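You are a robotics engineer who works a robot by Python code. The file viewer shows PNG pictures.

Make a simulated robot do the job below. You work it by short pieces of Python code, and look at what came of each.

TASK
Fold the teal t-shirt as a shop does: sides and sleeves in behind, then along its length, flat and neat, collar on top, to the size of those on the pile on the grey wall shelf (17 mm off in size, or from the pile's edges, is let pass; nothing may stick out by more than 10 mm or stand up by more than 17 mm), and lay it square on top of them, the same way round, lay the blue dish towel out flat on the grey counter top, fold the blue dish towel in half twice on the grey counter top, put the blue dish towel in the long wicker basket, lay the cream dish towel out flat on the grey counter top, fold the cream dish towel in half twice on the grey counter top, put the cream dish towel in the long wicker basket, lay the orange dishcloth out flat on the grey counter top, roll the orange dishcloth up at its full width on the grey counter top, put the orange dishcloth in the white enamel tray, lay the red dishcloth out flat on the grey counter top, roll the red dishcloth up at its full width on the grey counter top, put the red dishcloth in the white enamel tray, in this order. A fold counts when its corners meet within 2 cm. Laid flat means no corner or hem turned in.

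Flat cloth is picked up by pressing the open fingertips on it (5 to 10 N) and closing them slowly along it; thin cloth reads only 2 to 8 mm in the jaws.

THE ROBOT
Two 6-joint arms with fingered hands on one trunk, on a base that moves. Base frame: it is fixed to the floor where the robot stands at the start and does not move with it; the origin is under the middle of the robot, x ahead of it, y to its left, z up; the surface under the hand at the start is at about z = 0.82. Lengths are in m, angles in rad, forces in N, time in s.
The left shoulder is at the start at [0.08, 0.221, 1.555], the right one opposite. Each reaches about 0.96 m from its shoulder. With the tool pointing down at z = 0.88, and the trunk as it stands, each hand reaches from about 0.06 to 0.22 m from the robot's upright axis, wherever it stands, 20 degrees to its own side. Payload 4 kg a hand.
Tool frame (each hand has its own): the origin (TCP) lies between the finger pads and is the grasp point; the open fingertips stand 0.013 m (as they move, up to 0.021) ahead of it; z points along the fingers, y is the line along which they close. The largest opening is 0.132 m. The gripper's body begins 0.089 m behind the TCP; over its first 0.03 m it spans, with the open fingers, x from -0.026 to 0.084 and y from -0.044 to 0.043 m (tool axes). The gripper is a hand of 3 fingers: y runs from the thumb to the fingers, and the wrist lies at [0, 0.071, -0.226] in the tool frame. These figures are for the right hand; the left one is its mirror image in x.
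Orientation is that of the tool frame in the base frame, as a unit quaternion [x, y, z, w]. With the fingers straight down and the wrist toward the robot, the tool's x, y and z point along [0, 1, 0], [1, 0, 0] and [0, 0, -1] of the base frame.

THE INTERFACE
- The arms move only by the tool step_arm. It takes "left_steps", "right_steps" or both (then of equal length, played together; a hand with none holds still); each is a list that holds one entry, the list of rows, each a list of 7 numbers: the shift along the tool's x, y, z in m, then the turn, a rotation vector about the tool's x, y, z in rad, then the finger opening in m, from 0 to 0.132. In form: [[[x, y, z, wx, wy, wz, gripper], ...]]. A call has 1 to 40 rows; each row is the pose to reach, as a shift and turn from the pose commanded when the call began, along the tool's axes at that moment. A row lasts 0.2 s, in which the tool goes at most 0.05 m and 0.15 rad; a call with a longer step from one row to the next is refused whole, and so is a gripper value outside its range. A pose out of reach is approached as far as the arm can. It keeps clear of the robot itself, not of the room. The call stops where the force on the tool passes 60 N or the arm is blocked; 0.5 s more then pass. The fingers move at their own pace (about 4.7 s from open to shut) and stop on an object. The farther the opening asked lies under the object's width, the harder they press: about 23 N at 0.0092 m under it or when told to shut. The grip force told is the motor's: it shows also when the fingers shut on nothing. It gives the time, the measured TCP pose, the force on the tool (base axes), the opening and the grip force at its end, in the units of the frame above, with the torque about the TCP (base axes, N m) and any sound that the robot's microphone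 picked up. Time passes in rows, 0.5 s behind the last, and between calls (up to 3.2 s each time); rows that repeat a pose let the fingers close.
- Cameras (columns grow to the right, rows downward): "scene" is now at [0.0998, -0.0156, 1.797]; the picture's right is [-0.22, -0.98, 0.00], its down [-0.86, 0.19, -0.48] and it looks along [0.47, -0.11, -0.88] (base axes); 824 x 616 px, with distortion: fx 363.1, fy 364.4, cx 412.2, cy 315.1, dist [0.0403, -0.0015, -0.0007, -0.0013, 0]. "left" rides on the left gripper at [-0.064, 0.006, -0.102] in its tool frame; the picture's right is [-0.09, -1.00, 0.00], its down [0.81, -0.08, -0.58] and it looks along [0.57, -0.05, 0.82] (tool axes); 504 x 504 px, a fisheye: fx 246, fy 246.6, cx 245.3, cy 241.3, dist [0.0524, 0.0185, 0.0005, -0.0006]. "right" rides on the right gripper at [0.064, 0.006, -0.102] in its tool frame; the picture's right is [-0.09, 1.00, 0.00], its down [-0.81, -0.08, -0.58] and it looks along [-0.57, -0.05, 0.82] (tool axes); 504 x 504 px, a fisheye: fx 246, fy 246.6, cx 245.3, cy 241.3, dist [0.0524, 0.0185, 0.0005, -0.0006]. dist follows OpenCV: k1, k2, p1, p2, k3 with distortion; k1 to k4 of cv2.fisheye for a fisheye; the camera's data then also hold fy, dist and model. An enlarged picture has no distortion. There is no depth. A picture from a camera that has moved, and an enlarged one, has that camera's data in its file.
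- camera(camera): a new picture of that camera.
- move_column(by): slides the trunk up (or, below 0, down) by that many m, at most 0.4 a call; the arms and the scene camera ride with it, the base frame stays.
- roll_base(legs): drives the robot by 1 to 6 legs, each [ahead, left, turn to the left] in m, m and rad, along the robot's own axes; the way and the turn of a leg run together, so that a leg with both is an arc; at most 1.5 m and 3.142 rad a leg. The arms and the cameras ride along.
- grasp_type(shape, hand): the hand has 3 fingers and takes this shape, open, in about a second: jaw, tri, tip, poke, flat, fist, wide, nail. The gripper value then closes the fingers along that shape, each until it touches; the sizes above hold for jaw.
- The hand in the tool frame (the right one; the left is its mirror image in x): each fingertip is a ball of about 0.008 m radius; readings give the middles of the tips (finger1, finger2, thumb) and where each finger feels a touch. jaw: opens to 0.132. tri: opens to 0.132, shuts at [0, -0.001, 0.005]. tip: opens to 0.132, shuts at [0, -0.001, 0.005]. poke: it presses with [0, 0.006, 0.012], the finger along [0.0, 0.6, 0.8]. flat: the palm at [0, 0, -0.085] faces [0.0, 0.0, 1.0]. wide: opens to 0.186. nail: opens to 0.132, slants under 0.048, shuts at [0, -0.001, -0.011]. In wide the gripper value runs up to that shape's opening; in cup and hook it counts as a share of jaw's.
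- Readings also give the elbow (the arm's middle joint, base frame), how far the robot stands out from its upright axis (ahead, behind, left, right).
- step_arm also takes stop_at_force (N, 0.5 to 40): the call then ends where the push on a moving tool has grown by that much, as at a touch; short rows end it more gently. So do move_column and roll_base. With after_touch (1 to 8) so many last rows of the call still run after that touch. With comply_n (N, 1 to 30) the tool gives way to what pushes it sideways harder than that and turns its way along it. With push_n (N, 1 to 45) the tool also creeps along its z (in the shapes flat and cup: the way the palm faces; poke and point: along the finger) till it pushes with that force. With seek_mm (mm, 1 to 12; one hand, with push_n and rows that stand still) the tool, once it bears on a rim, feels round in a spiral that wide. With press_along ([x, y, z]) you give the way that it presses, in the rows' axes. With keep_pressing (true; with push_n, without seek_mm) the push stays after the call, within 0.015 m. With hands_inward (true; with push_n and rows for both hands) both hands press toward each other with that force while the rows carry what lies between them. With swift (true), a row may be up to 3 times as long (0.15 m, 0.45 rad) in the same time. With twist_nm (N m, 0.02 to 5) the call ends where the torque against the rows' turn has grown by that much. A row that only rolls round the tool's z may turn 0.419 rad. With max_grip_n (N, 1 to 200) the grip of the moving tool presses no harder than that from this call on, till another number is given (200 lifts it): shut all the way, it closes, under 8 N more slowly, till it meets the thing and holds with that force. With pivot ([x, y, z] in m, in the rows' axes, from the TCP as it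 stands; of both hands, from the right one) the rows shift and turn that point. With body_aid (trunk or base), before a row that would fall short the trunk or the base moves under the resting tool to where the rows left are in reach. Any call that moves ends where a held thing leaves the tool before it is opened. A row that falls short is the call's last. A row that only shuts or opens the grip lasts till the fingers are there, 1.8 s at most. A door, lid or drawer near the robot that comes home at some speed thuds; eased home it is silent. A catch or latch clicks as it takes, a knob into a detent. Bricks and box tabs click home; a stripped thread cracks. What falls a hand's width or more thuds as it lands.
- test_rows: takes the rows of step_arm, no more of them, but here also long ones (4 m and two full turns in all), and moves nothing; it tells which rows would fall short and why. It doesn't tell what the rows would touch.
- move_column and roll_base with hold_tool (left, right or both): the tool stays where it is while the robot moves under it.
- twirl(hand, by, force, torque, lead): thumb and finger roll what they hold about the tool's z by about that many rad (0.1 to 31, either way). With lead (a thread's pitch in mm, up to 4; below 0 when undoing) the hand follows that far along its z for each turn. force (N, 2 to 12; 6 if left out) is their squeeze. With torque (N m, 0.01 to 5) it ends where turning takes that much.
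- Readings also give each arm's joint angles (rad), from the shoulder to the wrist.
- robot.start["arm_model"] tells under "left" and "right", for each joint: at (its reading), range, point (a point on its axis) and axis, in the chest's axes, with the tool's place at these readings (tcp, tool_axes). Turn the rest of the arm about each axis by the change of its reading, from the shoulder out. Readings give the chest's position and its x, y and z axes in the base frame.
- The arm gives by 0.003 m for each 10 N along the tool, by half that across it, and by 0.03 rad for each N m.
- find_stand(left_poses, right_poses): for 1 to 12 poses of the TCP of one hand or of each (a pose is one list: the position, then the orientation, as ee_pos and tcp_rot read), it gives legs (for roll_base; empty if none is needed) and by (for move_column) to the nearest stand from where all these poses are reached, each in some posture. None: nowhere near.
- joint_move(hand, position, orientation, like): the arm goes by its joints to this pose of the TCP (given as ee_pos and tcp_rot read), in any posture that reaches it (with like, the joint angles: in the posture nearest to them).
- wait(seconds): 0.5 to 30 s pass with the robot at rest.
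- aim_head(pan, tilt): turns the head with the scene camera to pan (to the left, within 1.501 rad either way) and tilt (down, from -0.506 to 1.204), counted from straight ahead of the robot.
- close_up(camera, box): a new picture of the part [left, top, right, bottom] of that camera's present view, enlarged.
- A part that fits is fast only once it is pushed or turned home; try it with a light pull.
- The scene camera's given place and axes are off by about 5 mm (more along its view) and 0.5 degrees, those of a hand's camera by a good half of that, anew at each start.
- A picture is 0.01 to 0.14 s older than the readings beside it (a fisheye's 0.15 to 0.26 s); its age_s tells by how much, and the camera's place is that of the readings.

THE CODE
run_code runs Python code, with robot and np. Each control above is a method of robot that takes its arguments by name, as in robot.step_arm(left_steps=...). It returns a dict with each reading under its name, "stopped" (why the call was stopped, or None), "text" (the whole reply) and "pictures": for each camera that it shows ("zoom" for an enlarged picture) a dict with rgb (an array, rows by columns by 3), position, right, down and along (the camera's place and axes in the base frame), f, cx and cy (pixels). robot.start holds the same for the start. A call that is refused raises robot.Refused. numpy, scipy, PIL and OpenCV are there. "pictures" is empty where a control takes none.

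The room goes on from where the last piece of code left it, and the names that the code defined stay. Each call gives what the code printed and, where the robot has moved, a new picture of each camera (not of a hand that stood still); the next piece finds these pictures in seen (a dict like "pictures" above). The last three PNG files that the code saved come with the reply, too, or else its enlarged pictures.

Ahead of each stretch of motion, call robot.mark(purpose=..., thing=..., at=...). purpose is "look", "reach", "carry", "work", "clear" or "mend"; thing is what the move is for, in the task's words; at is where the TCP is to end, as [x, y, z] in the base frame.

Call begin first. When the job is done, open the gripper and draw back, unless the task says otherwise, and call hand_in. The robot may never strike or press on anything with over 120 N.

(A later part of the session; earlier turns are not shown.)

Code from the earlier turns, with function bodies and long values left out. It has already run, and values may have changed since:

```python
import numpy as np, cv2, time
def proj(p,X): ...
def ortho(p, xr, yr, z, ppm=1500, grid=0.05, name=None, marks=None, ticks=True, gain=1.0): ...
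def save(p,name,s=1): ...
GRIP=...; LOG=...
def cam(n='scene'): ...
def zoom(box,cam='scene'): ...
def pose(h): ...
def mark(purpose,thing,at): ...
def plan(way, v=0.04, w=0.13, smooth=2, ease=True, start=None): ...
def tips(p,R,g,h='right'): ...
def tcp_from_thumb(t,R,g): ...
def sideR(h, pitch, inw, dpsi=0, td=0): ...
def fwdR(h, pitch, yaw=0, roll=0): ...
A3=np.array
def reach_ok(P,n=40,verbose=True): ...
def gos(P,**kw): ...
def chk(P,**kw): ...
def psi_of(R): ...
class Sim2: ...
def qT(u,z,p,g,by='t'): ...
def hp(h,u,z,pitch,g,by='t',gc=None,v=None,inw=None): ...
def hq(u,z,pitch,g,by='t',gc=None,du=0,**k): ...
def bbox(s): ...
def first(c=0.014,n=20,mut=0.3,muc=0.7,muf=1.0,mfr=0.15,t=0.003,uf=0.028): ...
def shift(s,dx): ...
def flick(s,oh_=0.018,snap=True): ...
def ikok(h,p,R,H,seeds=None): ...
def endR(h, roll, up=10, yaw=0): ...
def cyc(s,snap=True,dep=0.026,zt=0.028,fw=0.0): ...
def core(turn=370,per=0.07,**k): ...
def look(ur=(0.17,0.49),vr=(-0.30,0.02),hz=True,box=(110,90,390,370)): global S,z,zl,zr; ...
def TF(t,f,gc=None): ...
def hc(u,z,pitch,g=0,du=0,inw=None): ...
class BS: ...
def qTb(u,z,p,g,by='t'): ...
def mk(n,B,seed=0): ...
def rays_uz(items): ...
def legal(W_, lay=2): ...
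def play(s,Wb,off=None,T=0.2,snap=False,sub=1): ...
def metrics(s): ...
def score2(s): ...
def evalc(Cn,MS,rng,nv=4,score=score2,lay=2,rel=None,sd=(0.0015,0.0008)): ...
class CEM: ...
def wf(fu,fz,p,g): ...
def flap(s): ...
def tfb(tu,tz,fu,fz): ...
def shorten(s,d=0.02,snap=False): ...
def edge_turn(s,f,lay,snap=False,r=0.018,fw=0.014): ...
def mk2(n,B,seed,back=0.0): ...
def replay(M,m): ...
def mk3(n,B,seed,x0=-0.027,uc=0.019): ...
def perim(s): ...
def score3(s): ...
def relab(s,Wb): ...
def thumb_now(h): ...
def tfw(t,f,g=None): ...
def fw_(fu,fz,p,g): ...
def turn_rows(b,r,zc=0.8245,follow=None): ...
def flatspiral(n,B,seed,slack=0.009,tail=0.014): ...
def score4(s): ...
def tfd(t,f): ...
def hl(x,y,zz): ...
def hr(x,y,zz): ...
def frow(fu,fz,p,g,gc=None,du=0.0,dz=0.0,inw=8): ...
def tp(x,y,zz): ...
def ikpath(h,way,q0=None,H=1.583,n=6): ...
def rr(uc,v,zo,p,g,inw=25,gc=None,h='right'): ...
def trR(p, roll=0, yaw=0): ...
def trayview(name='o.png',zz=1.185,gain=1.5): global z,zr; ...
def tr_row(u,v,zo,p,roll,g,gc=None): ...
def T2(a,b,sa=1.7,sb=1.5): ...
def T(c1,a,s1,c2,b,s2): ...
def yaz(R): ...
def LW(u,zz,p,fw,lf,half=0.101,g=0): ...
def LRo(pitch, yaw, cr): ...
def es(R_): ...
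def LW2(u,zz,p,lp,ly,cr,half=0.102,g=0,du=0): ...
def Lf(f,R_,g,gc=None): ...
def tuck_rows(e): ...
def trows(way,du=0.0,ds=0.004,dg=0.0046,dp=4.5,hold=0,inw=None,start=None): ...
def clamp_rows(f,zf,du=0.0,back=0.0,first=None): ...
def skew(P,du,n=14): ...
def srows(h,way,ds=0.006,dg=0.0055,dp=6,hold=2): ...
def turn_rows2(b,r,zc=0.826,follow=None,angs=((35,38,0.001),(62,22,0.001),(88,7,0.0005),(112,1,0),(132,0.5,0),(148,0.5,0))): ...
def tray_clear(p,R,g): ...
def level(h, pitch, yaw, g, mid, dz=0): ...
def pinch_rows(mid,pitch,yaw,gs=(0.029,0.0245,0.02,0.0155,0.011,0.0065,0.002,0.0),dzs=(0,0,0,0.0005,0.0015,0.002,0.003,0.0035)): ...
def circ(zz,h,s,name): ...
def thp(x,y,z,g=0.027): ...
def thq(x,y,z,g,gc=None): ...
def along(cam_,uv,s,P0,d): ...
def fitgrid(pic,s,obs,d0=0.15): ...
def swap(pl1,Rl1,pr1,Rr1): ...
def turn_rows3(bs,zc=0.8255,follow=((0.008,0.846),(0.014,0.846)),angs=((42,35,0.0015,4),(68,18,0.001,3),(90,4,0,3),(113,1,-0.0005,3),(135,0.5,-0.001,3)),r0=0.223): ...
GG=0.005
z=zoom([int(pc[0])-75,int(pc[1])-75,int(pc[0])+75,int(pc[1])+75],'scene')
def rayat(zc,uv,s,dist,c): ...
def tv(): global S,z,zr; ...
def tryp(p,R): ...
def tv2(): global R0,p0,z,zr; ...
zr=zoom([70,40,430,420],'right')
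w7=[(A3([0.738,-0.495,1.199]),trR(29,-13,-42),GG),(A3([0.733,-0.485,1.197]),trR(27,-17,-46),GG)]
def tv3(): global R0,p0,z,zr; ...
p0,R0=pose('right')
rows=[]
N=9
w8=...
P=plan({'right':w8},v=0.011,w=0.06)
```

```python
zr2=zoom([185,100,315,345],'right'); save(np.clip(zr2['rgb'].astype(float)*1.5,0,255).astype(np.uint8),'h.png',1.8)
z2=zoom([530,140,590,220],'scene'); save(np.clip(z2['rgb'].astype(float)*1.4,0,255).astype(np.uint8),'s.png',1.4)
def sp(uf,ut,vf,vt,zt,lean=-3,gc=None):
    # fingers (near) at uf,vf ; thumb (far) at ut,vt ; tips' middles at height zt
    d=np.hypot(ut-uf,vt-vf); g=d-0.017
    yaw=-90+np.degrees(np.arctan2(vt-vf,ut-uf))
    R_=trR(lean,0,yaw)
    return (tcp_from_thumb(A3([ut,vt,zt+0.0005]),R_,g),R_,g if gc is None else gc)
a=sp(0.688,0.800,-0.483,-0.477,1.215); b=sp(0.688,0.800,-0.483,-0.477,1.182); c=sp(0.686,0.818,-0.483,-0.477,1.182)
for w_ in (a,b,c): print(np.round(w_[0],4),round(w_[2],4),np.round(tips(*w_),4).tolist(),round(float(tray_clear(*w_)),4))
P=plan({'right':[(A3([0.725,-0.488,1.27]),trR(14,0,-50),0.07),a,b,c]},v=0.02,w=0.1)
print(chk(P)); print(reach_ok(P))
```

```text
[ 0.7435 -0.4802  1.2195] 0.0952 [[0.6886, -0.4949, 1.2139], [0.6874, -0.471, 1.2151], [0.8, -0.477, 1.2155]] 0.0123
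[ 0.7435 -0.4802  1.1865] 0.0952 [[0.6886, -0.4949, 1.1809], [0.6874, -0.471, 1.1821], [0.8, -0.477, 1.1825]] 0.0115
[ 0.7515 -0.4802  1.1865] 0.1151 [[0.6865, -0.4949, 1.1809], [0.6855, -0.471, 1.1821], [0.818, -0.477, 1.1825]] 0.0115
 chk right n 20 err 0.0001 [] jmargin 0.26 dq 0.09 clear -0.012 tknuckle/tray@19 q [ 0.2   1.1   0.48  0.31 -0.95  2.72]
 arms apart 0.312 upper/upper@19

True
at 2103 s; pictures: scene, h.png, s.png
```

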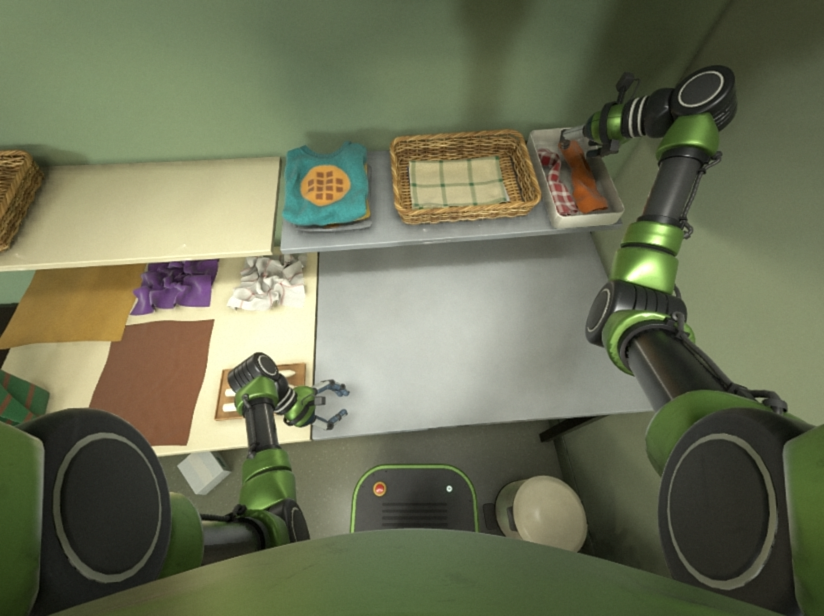

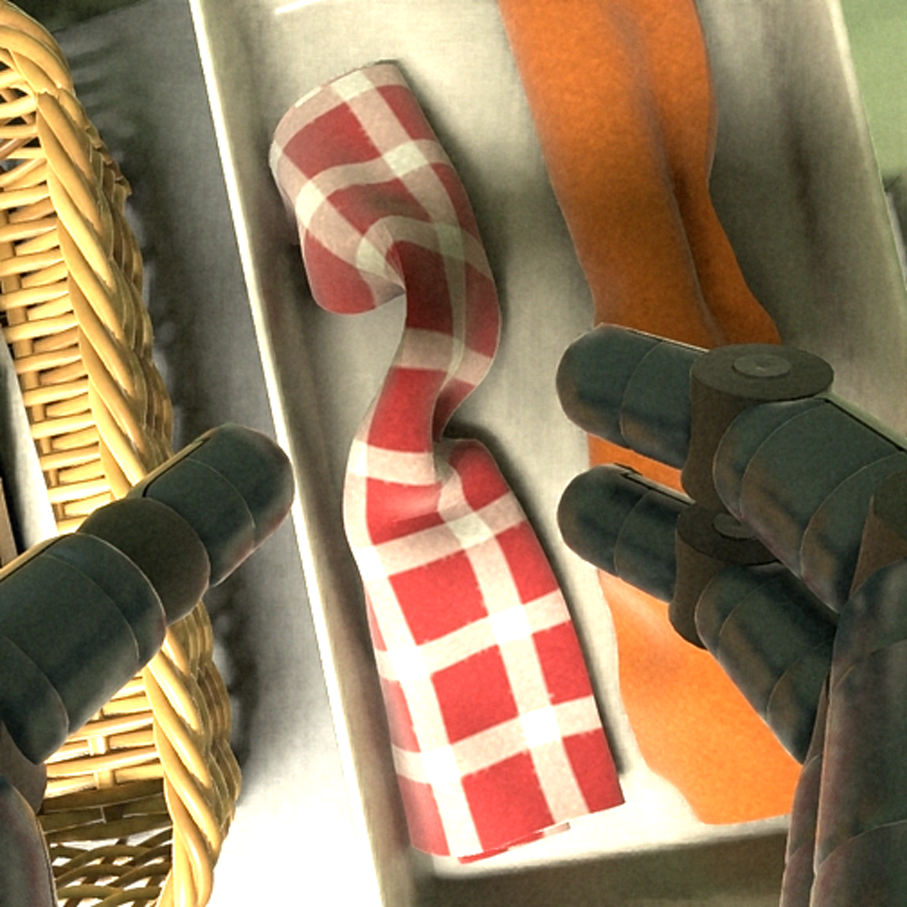

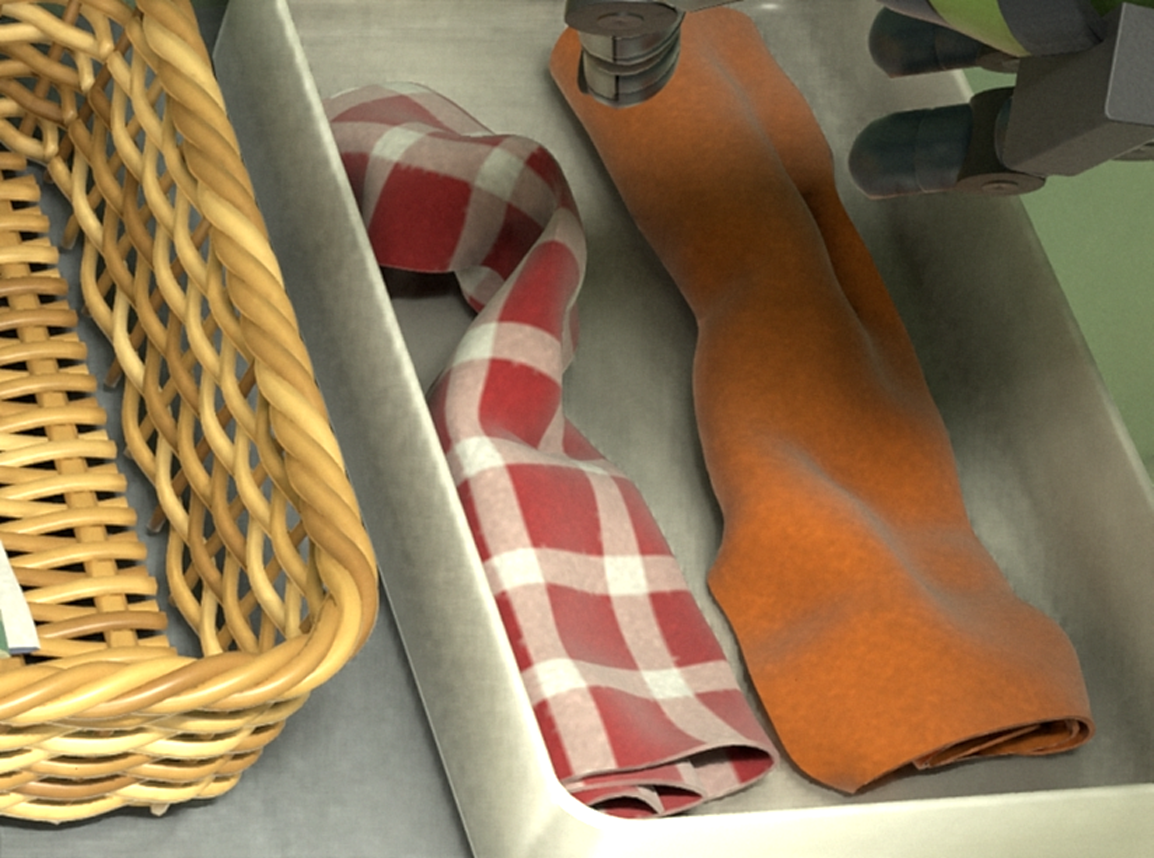

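```python
a=sp(0.686,0.803,-0.481,-0.474,1.207)
mark('mend','red dishcloth',sp(0.686,0.803,-0.481,-0.474,1.182)[0])
P=plan({'right':[(A3([0.722,-0.487,1.268]),trR(16,0,-48),0.07),(a[0]+A3([0,0,0.02]),trR(-1,0,-84),a[2]-0.003),a]},v=0.015,w=0.095)
print(len(P['right']),[round(r_[2],3) for r_ in P['right']],[round(float(tray_clear(*r_)),3) for r_ in P['right']])
gos(P)
print(np.round(tips(*pose('right'),GRIP['right']),4), LOG[-1]['right_fingertips'])
tv3()
```

```text
19 [0.041, 0.044, 0.047, 0.051, 0.055, 0.058, 0.062, 0.066, 0.069, 0.073, 0.077, 0.08, 0.084, 0.088, 0.091, 0.095, 0.098, 0.1, 0.1] [0.062, 0.061, 0.06, 0.058, 0.056, 0.054, 0.052, 0.05, 0.047, 0.043, 0.039, 0.035, 0.03, 0.026, 0.023, 0.02, 0.014, 0.01, 0.009]
 chk right n 19 err 0.0001 [] jmargin 0.25 dq 0.09 clear 0.012 fknuckle/tray@18 q [ 0.2   1.04  0.68  0.3  -1.08  2.75]
 arms apart 0.312 upper/upper@15
left [0.2984 0.0842 0.8999] psi -0 z [ 0.17 -0.67 -0.72] F [-0.5 -1.6 -0.5] w 0.0291 g 0.2 q [ 0.42 -0.2   1.5   0.37 -2.   -0.65]
right [ 0.7443 -0.4778  1.2118] psi -177 z [-0.01  0.05 -1.  ] F [1.  0.8 0.6] w 0.0998 g 0.0 q [ 0.2   1.02  0.72  0.29 -1.1   2.76]
chest [-0.0379 -0.0686  1.5828] hd -5.1 t 2107.2 stopped None
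[[ 0.687  -0.493   1.2065]
 [ 0.6856 -0.4691  1.2076]
 [ 0.8033 -0.474   1.2076]] [[0.0124, 0.0578, 0.0044], [-0.0118, 0.0578, 0.0051], [-0.0001, -0.0582, 0.0037]]
at 2107 s; pictures: scene, right, o.png, s.png
```

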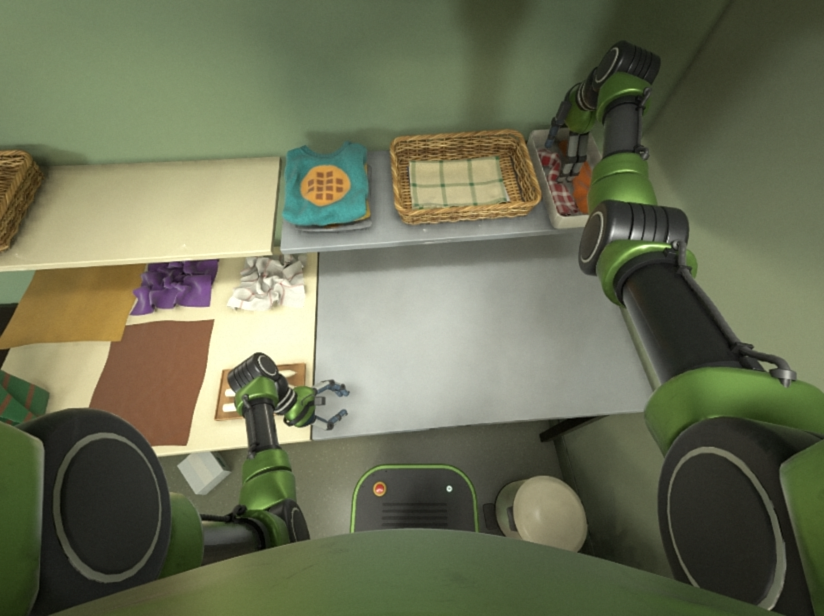

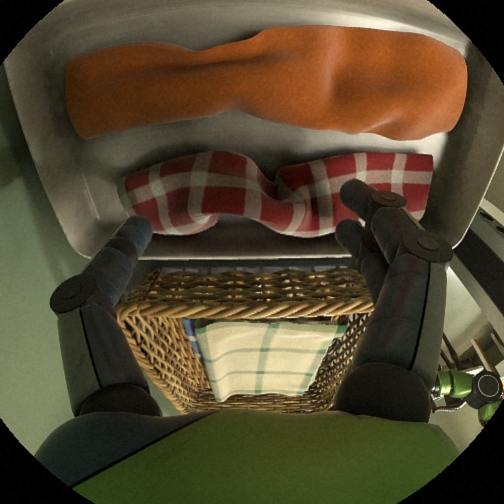

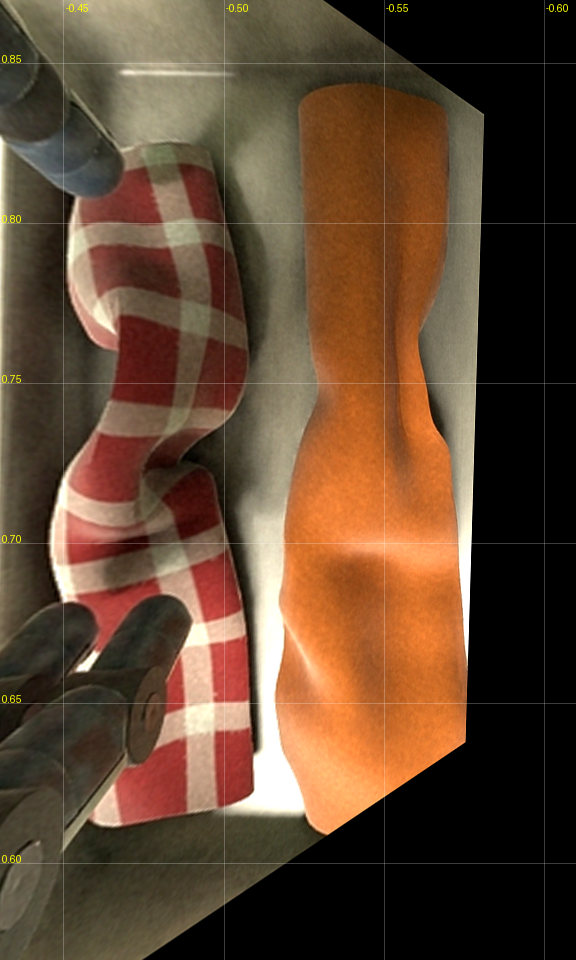

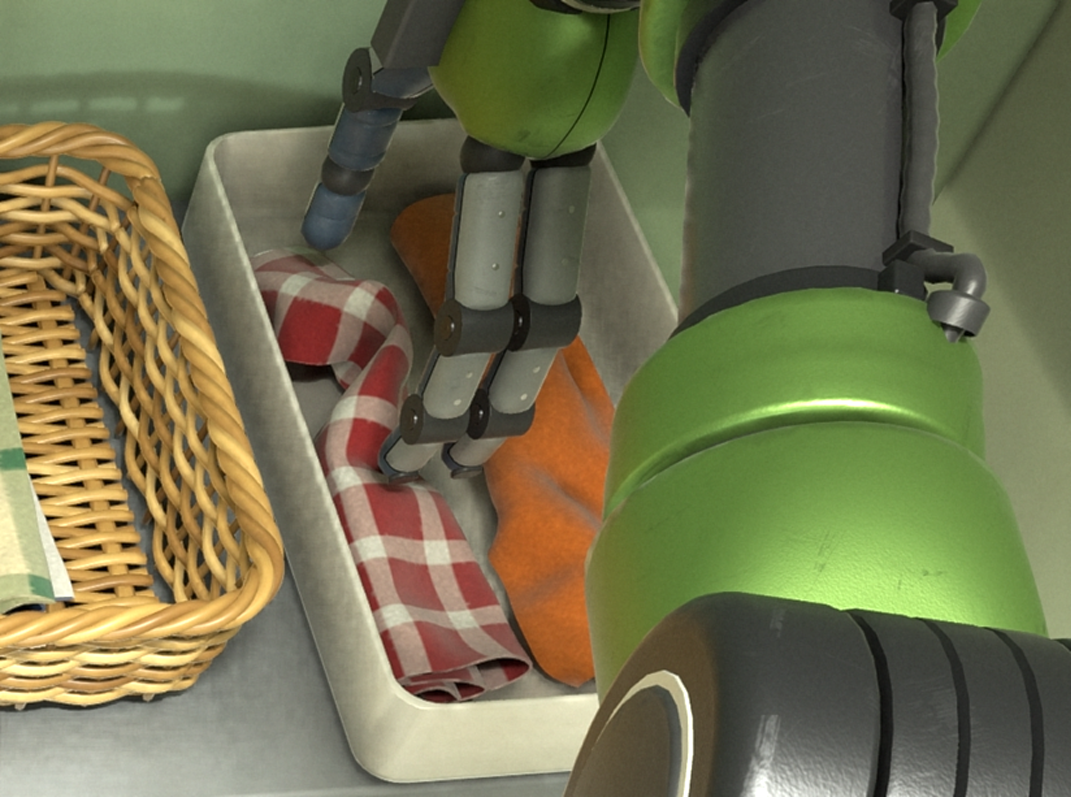

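```python
rows=[sp(0.686,0.803,-0.481,-0.474,zt) for zt in (1.201,1.196,1.191,1.187,1.184,1.182,1.1808)]
gos({'right':rows},stop_at_force=3)
print(np.round(tips(*pose('right'),GRIP['right']),4), LOG[-1]['right_fingertips'], LOG[-1].get('right_touch'))
zr=zoom([90,110,450,290],'right'); save(np.clip(zr['rgb'].astype(float)*1.6,0,255).astype(np.uint8),'h.png',2.4)
```

```text
chk right n 7 err 0.0001 [] jmargin 0.26 dq 0.05 clear -0.012 tknuckle/tray@5 q [ 0.21  1.03  0.61  0.31 -1.01  2.73]
 arms apart 0.312 upper/upper@3
left [0.2983 0.0844 0.9   ] psi -0 z [ 0.17 -0.67 -0.72] F [-0.7 -1.8 -0.4] w 0.0291 g 0.0 q [ 0.42 -0.2   1.5   0.37 -2.   -0.65]
right [ 0.7436 -0.478   1.1845] psi -177 z [ 0.    0.05 -1.  ] F [0.8 0.8 0.7] w 0.1006 g 0.0 q [ 0.2   1.    0.68  0.3  -1.03  2.73]
chest [-0.0381 -0.0685  1.5828] hd -5.1 t 2109.7 stopped None
[[ 0.6864 -0.4932  1.1786]
 [ 0.6849 -0.4693  1.1797]
 [ 0.8026 -0.4743  1.1808]] [[0.0124, 0.0578, 0.0044], [-0.0118, 0.0578, 0.0051], [0.0002, -0.0591, 0.004]] None
at 2110 s; pictures: scene, right, h.png
```

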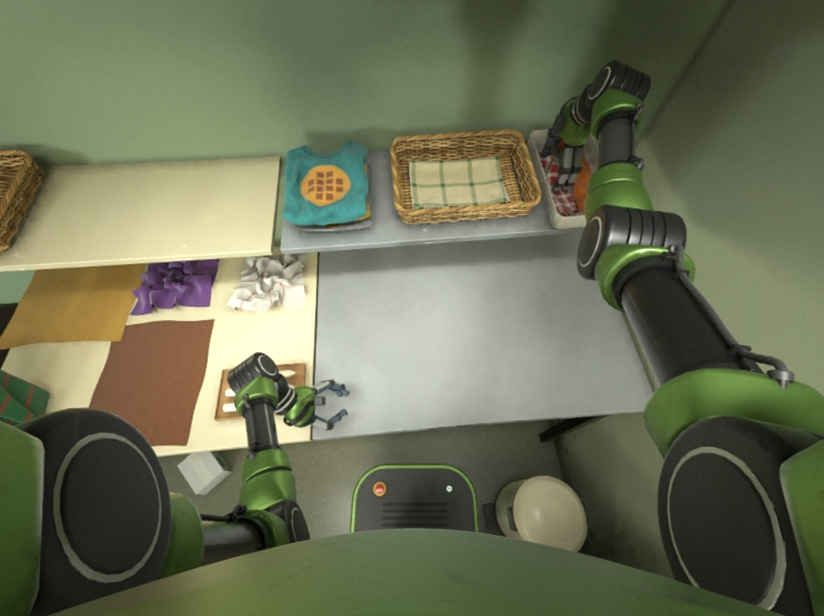

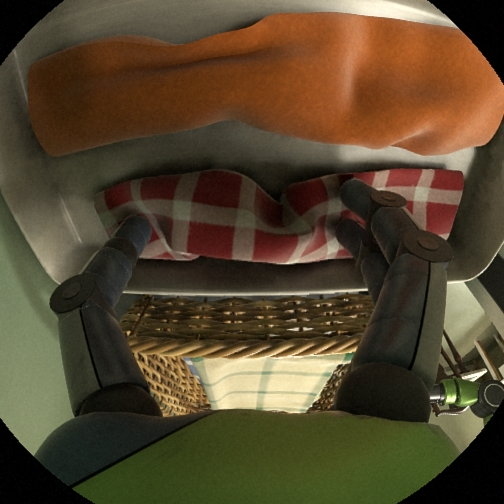

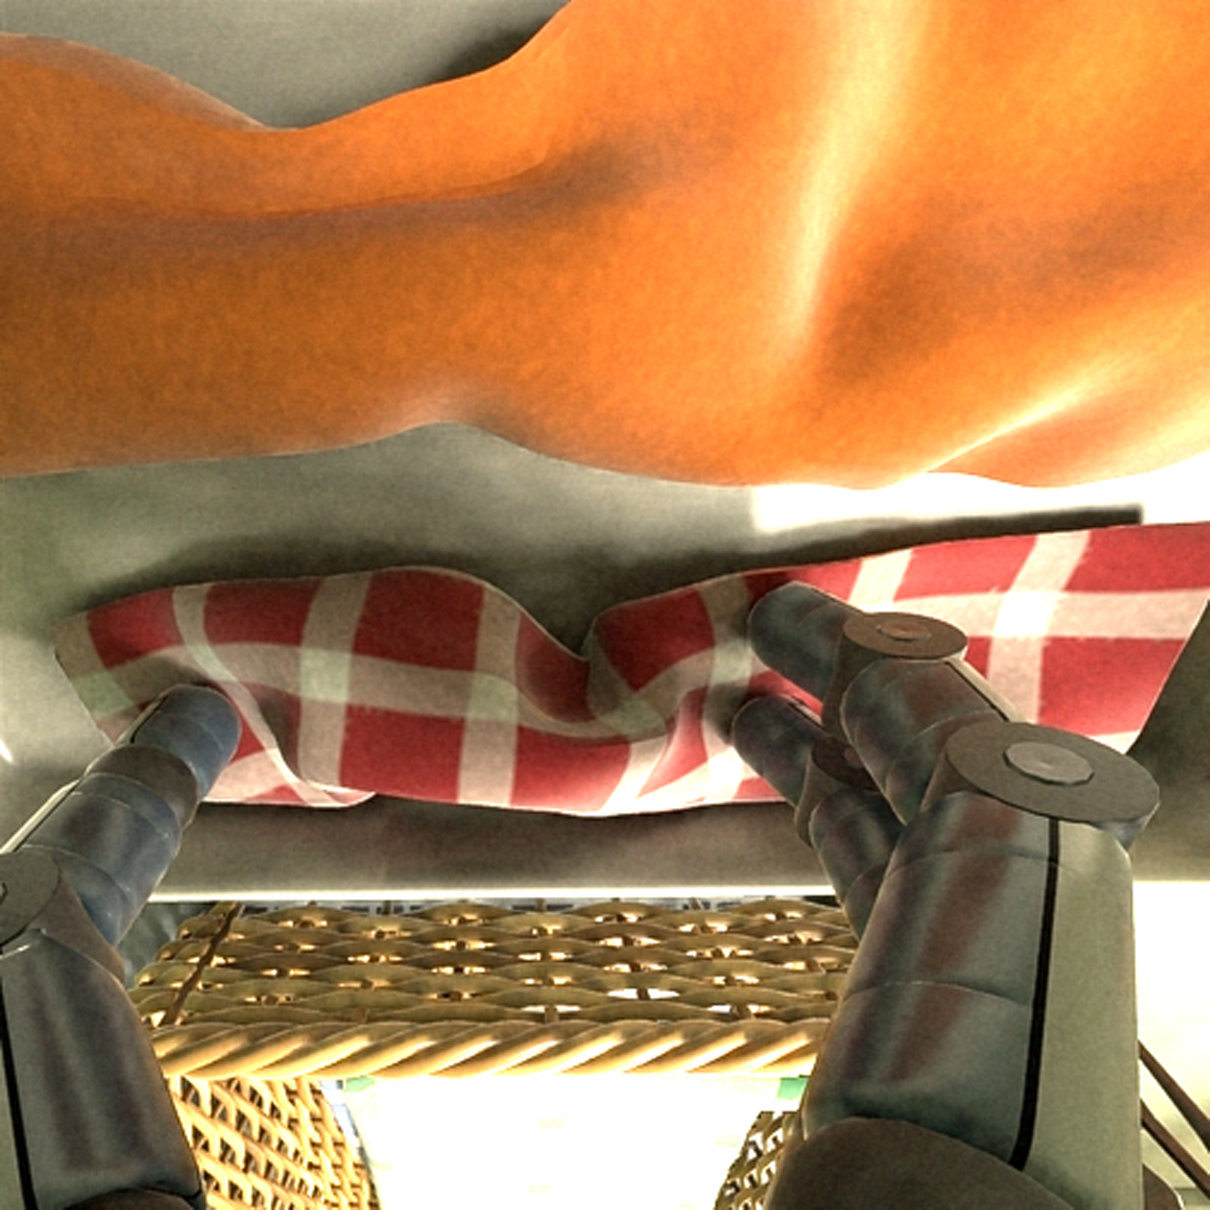

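```python
p0,R0=pose('right'); g0=0.1003
th0=tips(p0,R0,g0)[2]
rows=[(p0+A3([0,0,-0.0012]),R0,g0)]
for s in np.linspace(0,1,7)[1:]:
    g_=g0+0.0186*s
    rows.append((p0+A3([0.0062*s,0.0003*s,-0.0012]),R0,g_))
rows.append(rows[-1])
print(np.round(tips(*rows[-1]),4))
gos({'right':rows})
print(np.round(tips(*pose('right'),GRIP['right']),4), LOG[-1]['right_fingertips'], LOG[-1].get('right_touch'))
zr=zoom([60,110,480,290],'right'); d=dict(zr); d['rgb']=np.clip(zr['rgb'].astype(float)*1.5,0,255).astype(np.uint8)
ortho(d,(0.57,0.87),(-0.61,-0.43),1.176,ppm=3200,name='o.png')
```

```text
[[ 0.6833 -0.4935  1.1773]
 [ 0.6818 -0.4696  1.1785]
 [ 0.8182 -0.4734  1.1797]]
 chk right n 8 err 0.0001 [] jmargin 0.28 dq 0.05 clear -0.012 tknuckle/tray@0 q [ 0.2   1.07  0.54  0.32 -0.96  2.71]
 arms apart 0.312 upper/upper@6
left [0.2983 0.0843 0.9   ] psi -0 z [ 0.17 -0.67 -0.72] F [-0.4 -1.6 -0.4] w 0.0291 g 0.1 q [ 0.42 -0.2   1.5   0.37 -2.   -0.65]
right [ 0.7499 -0.4777  1.1834] psi -177 z [ 0.    0.05 -1.  ] F [0.6 0.8 0.5] w 0.1208 g 0.1 q [ 0.2   1.04  0.6   0.31 -1.    2.72]
chest [-0.0381 -0.0685  1.5828] hd -5.1 t 2111.4 stopped None
[[ 0.6833 -0.4935  1.1774]
 [ 0.6819 -0.4696  1.1786]
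 [ 0.8182 -0.4734  1.1798]] [[0.0118, 0.0672, 0.0045], [-0.0124, 0.0679, 0.0048], [0.0006, -0.0691, 0.0046]] None
at 2111 s; pictures: scene, right, o.png
```

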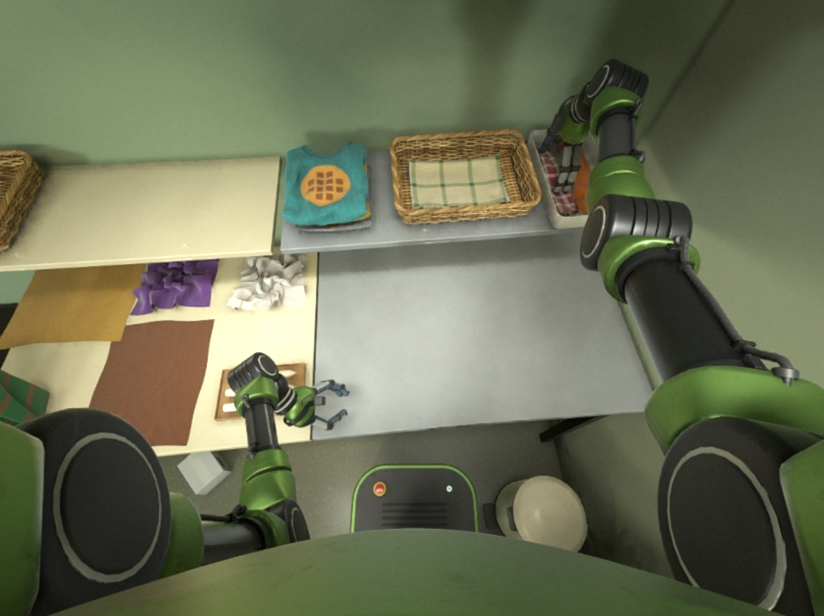

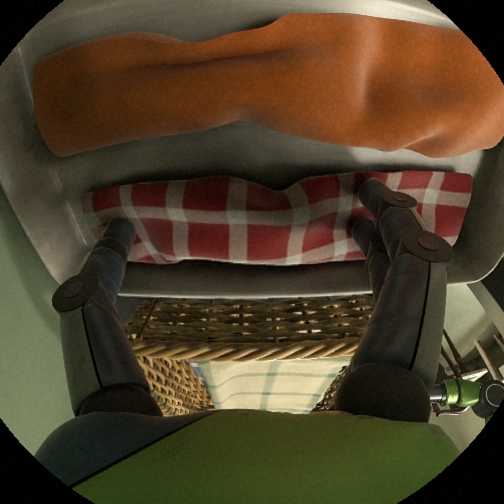

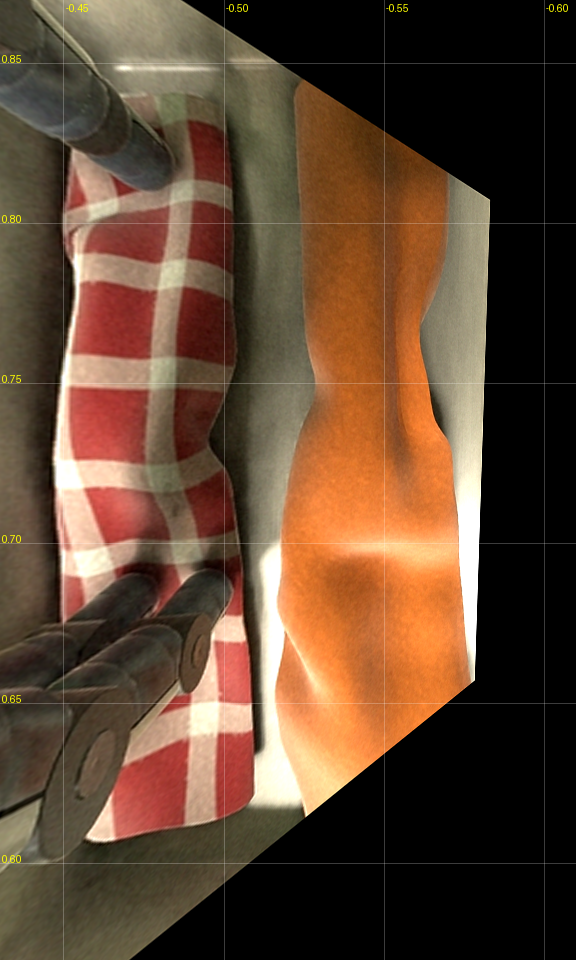

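```python
p0,R0=pose('right')
mark('clear','red dishcloth',[0.63,-0.50,1.31])
w9=[(p0+A3([0,0,0.012]),R0,0.119),(p0+A3([-0.002,-0.001,0.04]),R0,0.119),(A3([0.715,-0.487,1.272]),trR(14,0,-52),0.09),(A3([0.63,-0.50,1.31]),trR(45,0,-8),0.06)]
P=plan({'right':w9},v=0.016,w=0.11)
print(len(P['right']),[round(float(tray_clear(*r_)),3) for r_ in P['right']])
gos(P)
tv3()
```

```text
20 [0.01, 0.01, 0.011, 0.016, 0.019, 0.024, 0.03, 0.036, 0.043, 0.05, 0.055, 0.06, 0.065, 0.07, 0.074, 0.078, 0.082, 0.086, 0.089, 0.09]
 chk right n 20 err 0.0001 [] jmargin 0.26 dq 0.10 clear -0.012 fknuckle/tray@0 q [ 0.43  0.54  1.73  0.94 -1.71  1.31]
 arms apart 0.312 upper/upper@0
left [0.2985 0.0842 0.9   ] psi -0 z [ 0.17 -0.67 -0.72] F [-0.4 -1.7 -0.5] w 0.0291 g 0.0 q [ 0.41 -0.2   1.5   0.37 -2.   -0.65]
right [ 0.6293 -0.5     1.3099] psi -98 z [ 0.7  -0.1  -0.71] F [-0.4  1.1 -2. ] w 0.0602 g 0.1 q [ 0.43  0.53  1.74  0.94 -1.72  1.32]
chest [-0.039  -0.0687  1.5828] hd -5.1 t 2115.9 stopped None
at 2116 s; pictures: scene, right, o.png, s.png
```

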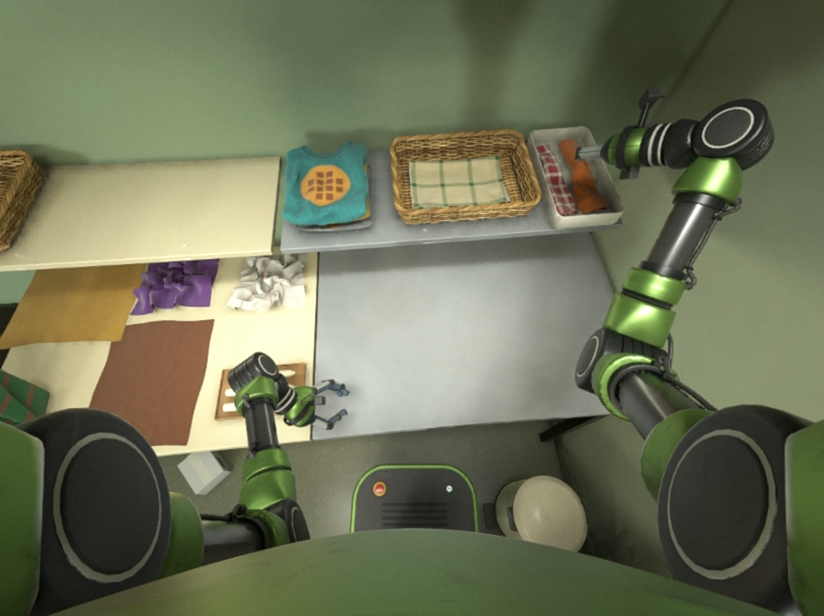

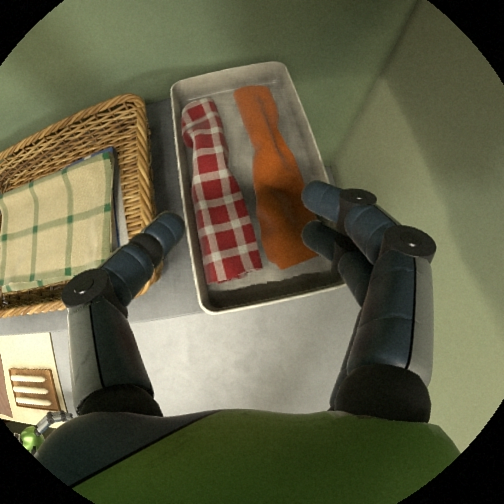

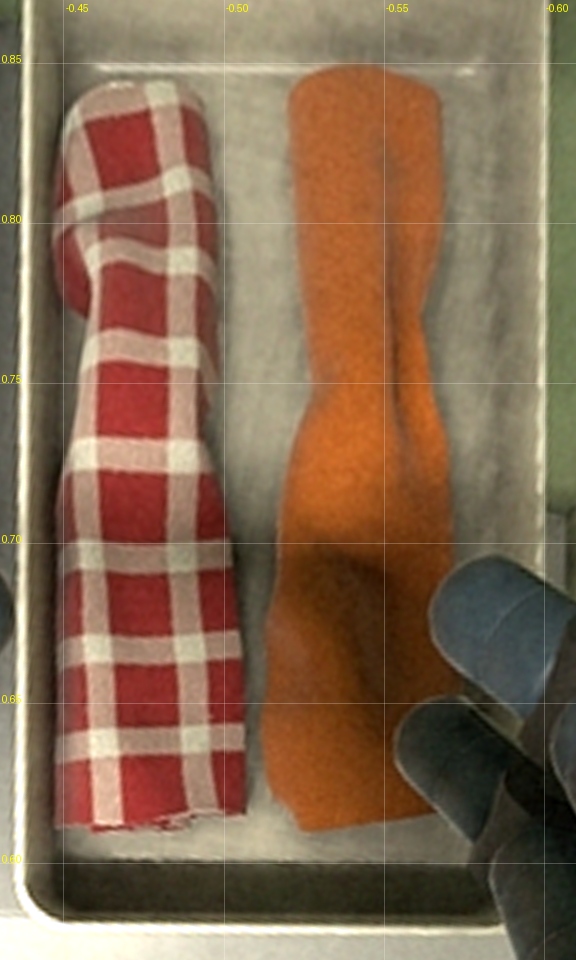

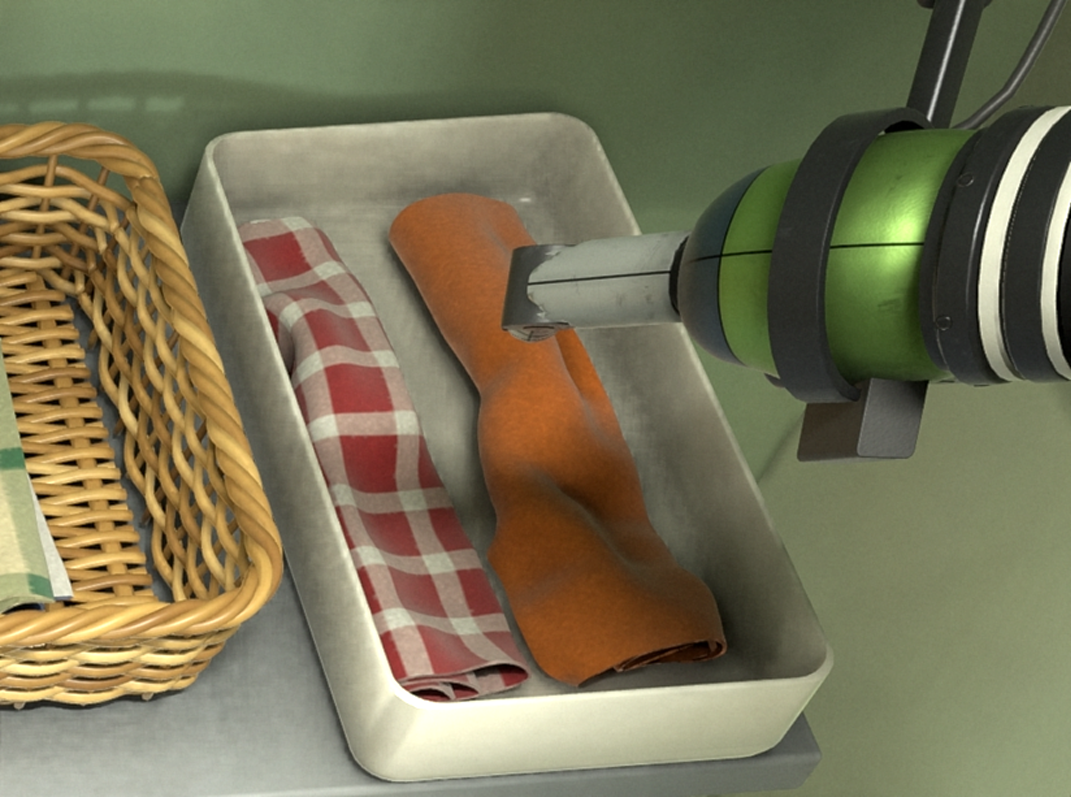

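```python
z1=zoom([270,130,385,245],'scene'); save(np.clip(z1['rgb'].astype(float)*1.2,0,255).astype(np.uint8),'a.png',1.2)
z2=zoom([385,115,545,235],'scene'); save(np.clip(z2['rgb'].astype(float)*1.2,0,255).astype(np.uint8),'b.png',1.3)
z3=zoom([0,90,200,330],'right'); save(np.clip(z3['rgb'].astype(float)*1.3,0,255).astype(np.uint8),'c.png',1.8)
```

```text
at 2116 s; pictures: a.png, b.png, c.png
```

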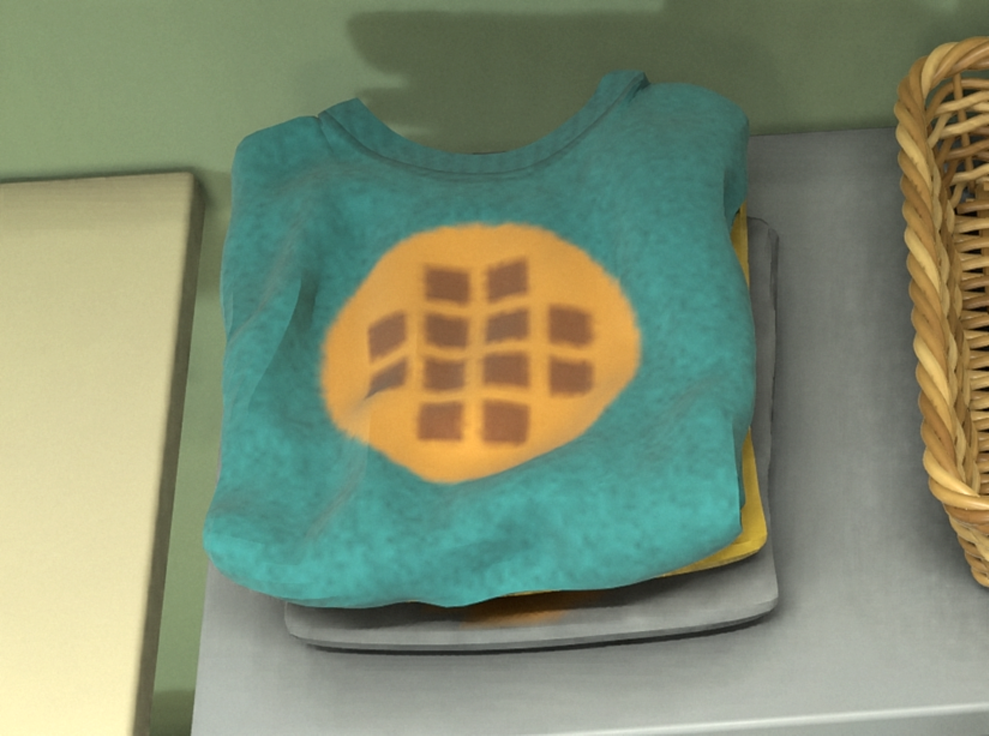

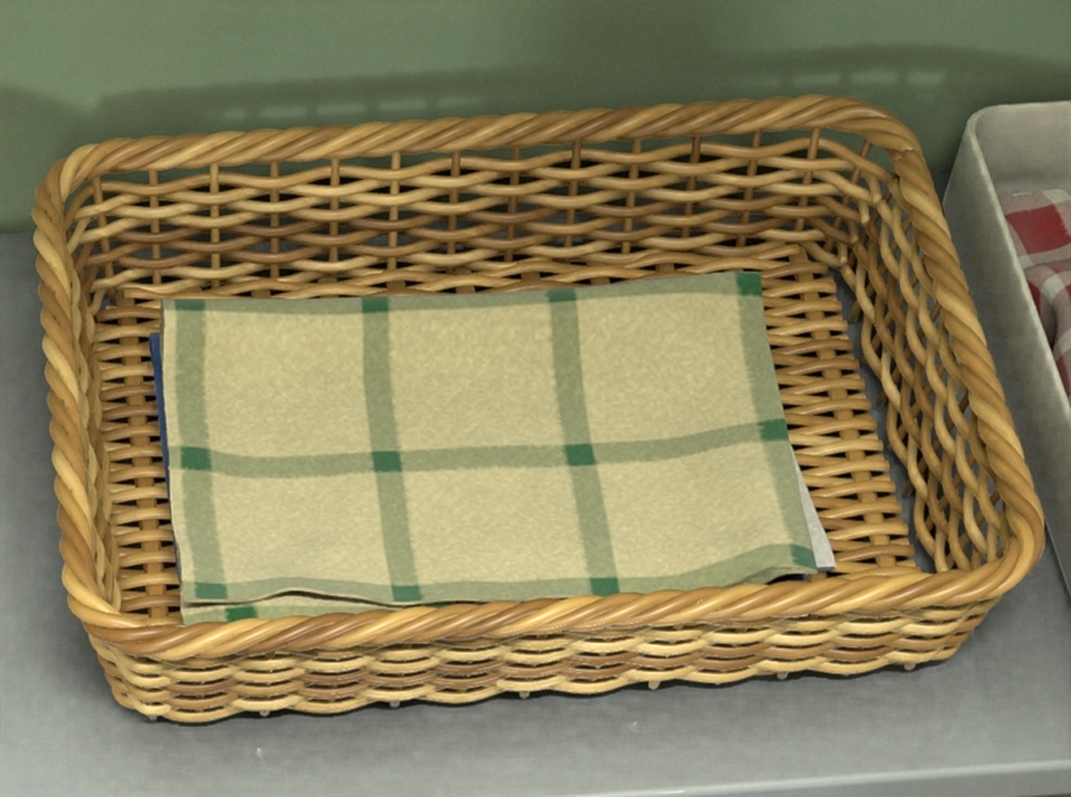

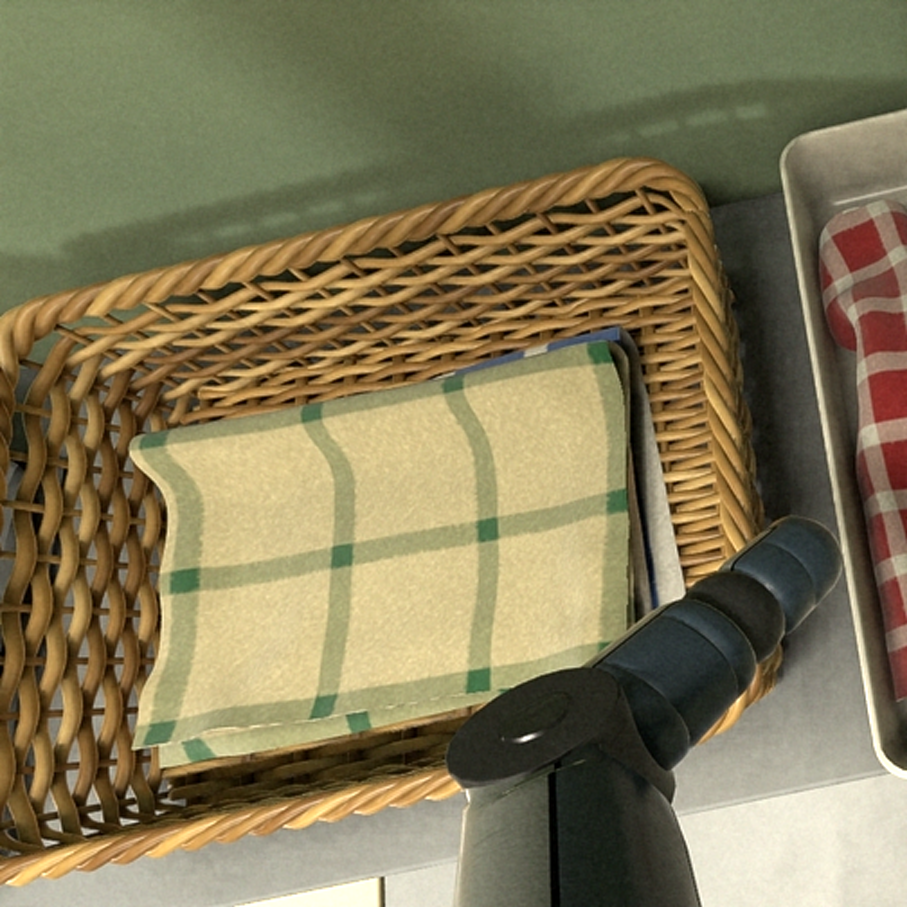

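```python
pl,Rl=pose('left')
mark('clear','red dishcloth',[0.40,-0.32,1.20])
wr=[(A3([0.52,-0.45,1.30]),trR(56,0,6),0.085),(A3([0.40,-0.32,1.20]),fwdR('right',68,27),0.12)]
wl=[(pl+A3([-0.004,0,0.04]),Rl,0.065),(pl+A3([-0.012,0,0.09]),sideR('left',20,42),0.105)]
P=plan({'right':wr,'left':wl},v=0.026,w=0.1)
print(len(P['right']),len(P['left']))
gos(P)
zr=cam('right'); print(proj(zr,A3([0.72,0.08,1.22])))
```

```text
15 15
 chk right n 15 err 0.0001 [] jmargin 0.06 dq 0.08 clear 0.078 tknuckle/basket@1 q [ 0.59 -0.22  2.12  1.38 -1.95  0.5 ]
 chk left n 15 err 0.0582 [1, 2, 3, 4, 5, 6, 7, 8, 9, 10, 11, 12, 13, 14] jmargin 0.00 dq 0.03 clear 0.076 tknuckle/counter@0 q [ 0.45 -0.33  1.89  0.41 -2.01 -0.62]
 arms apart 0.253 upper/upper@14
left hand would fall short: row 3, 4, 5, 6, 7, 8, 9, 10, 11, 12, 13, 14, 15 (row 3: joint 5 at its end (1 is at the shoulder); short by 0.01 m and 0.0 rad; the last pose is in reach with the trunk moved by -0.7 m; with body_aid the robot looks for a place from which the rows are in reach)
left fingertips at the last pose, as now
NOT RUN
[-74.0392 266.8891]
at 2116 s; pictures: scene
```

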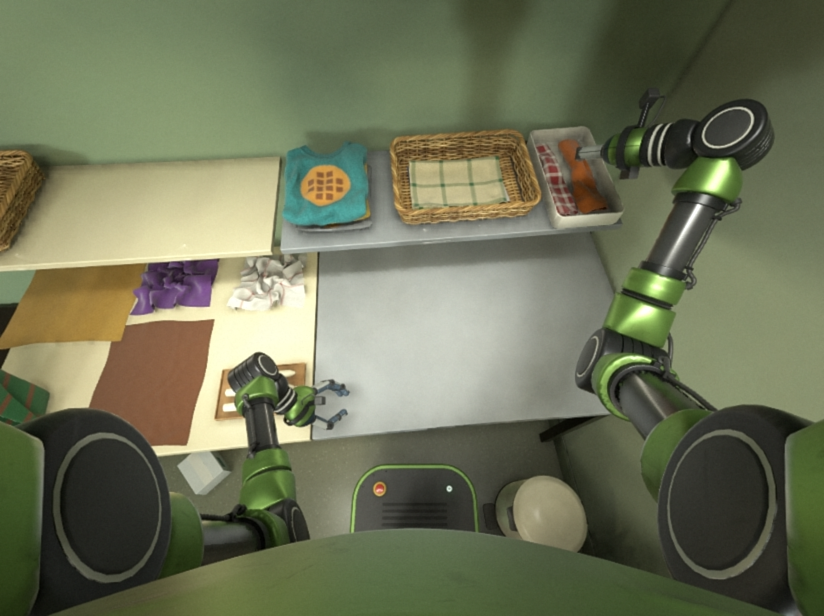

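```python
wl=[(pl+A3([0.004,0,0.04]),sideR('left',27,41),0.065),(pl+A3([0.008,0,0.09]),sideR('left',42,40),0.105)]
P=plan({'right':wr,'left':wl},v=0.026,w=0.1)
gos(P)
zr=cam('right'); print(proj(zr,A3([0.72,0.08,1.22])))
```

```text
chk right n 15 err 0.0001 [] jmargin 0.06 dq 0.08 clear 0.078 tknuckle/basket@1 q [ 0.59 -0.22  2.12  1.38 -1.95  0.5 ]
 chk left n 15 err 0.0001 [] jmargin 0.01 dq 0.05 clear 0.076 tknuckle/counter@0 q [ 0.51 -0.46  1.95  0.44 -1.78 -0.86]
 arms apart 0.232 upper/upper@14
left hand would fall short: row 14, 15 (row 14: the arm would meet the robot's body; short by 0.006 m and 0.035 rad; no clear posture reaches the last pose from here; it does with the base 0.0 m ahead and 0.1 to the left; it does with the tool turned by [0.052, 0.227, -0.122] rad about the base axes; with body_aid the robot look
NOT RUN
[-74.0392 266.8891]
at 2116 s; pictures: scene
```

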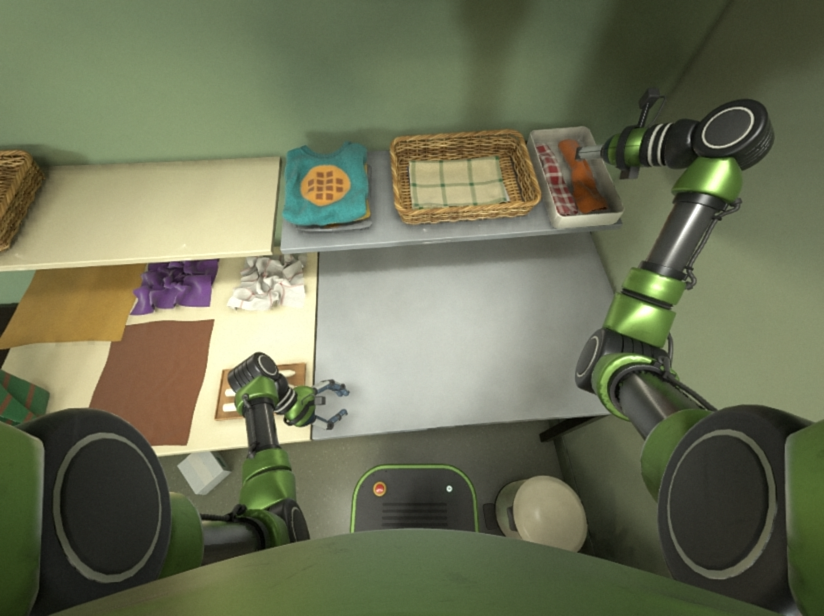

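```python
wl=[(pl+A3([0.012,0.004,0.035]),sideR('left',25,40),0.065),(pl+A3([0.028,0.01,0.075]),sideR('left',36,38),0.105)]
P=plan({'right':wr,'left':wl},v=0.026,w=0.1)
gos(P)
zr=cam('right'); print(proj(zr,A3([0.72,0.08,1.22])))
```

```text
chk right n 15 err 0.0001 [] jmargin 0.06 dq 0.08 clear 0.078 tknuckle/basket@1 q [ 0.59 -0.22  2.12  1.38 -1.95  0.5 ]
 chk left n 15 err 0.0001 [] jmargin 0.01 dq 0.05 clear 0.075 tknuckle/counter@0 q [ 0.47 -0.37  1.88  0.4  -1.85 -0.75]
 arms apart 0.247 upper/upper@14
left [0.326  0.0946 0.9753] psi -0 z [ 0.46 -0.62 -0.64] F [-0.5 -1.3 -0.8] w 0.1046 g 0.0 q [ 0.47 -0.37  1.88  0.4  -1.85 -0.76]
right [ 0.4002 -0.3214  1.1994] psi -63 z [ 0.83  0.42 -0.37] F [0.3 1.3 0.8] w 0.1216 g 0.0 q [ 0.59 -0.22  2.12  1.38 -1.96  0.5 ]
chest [-0.0409 -0.068   1.5828] hd -5.1 t 2120.2 stopped None
[129.9973  41.9236]
at 2120 s; pictures: scene, right, left
```

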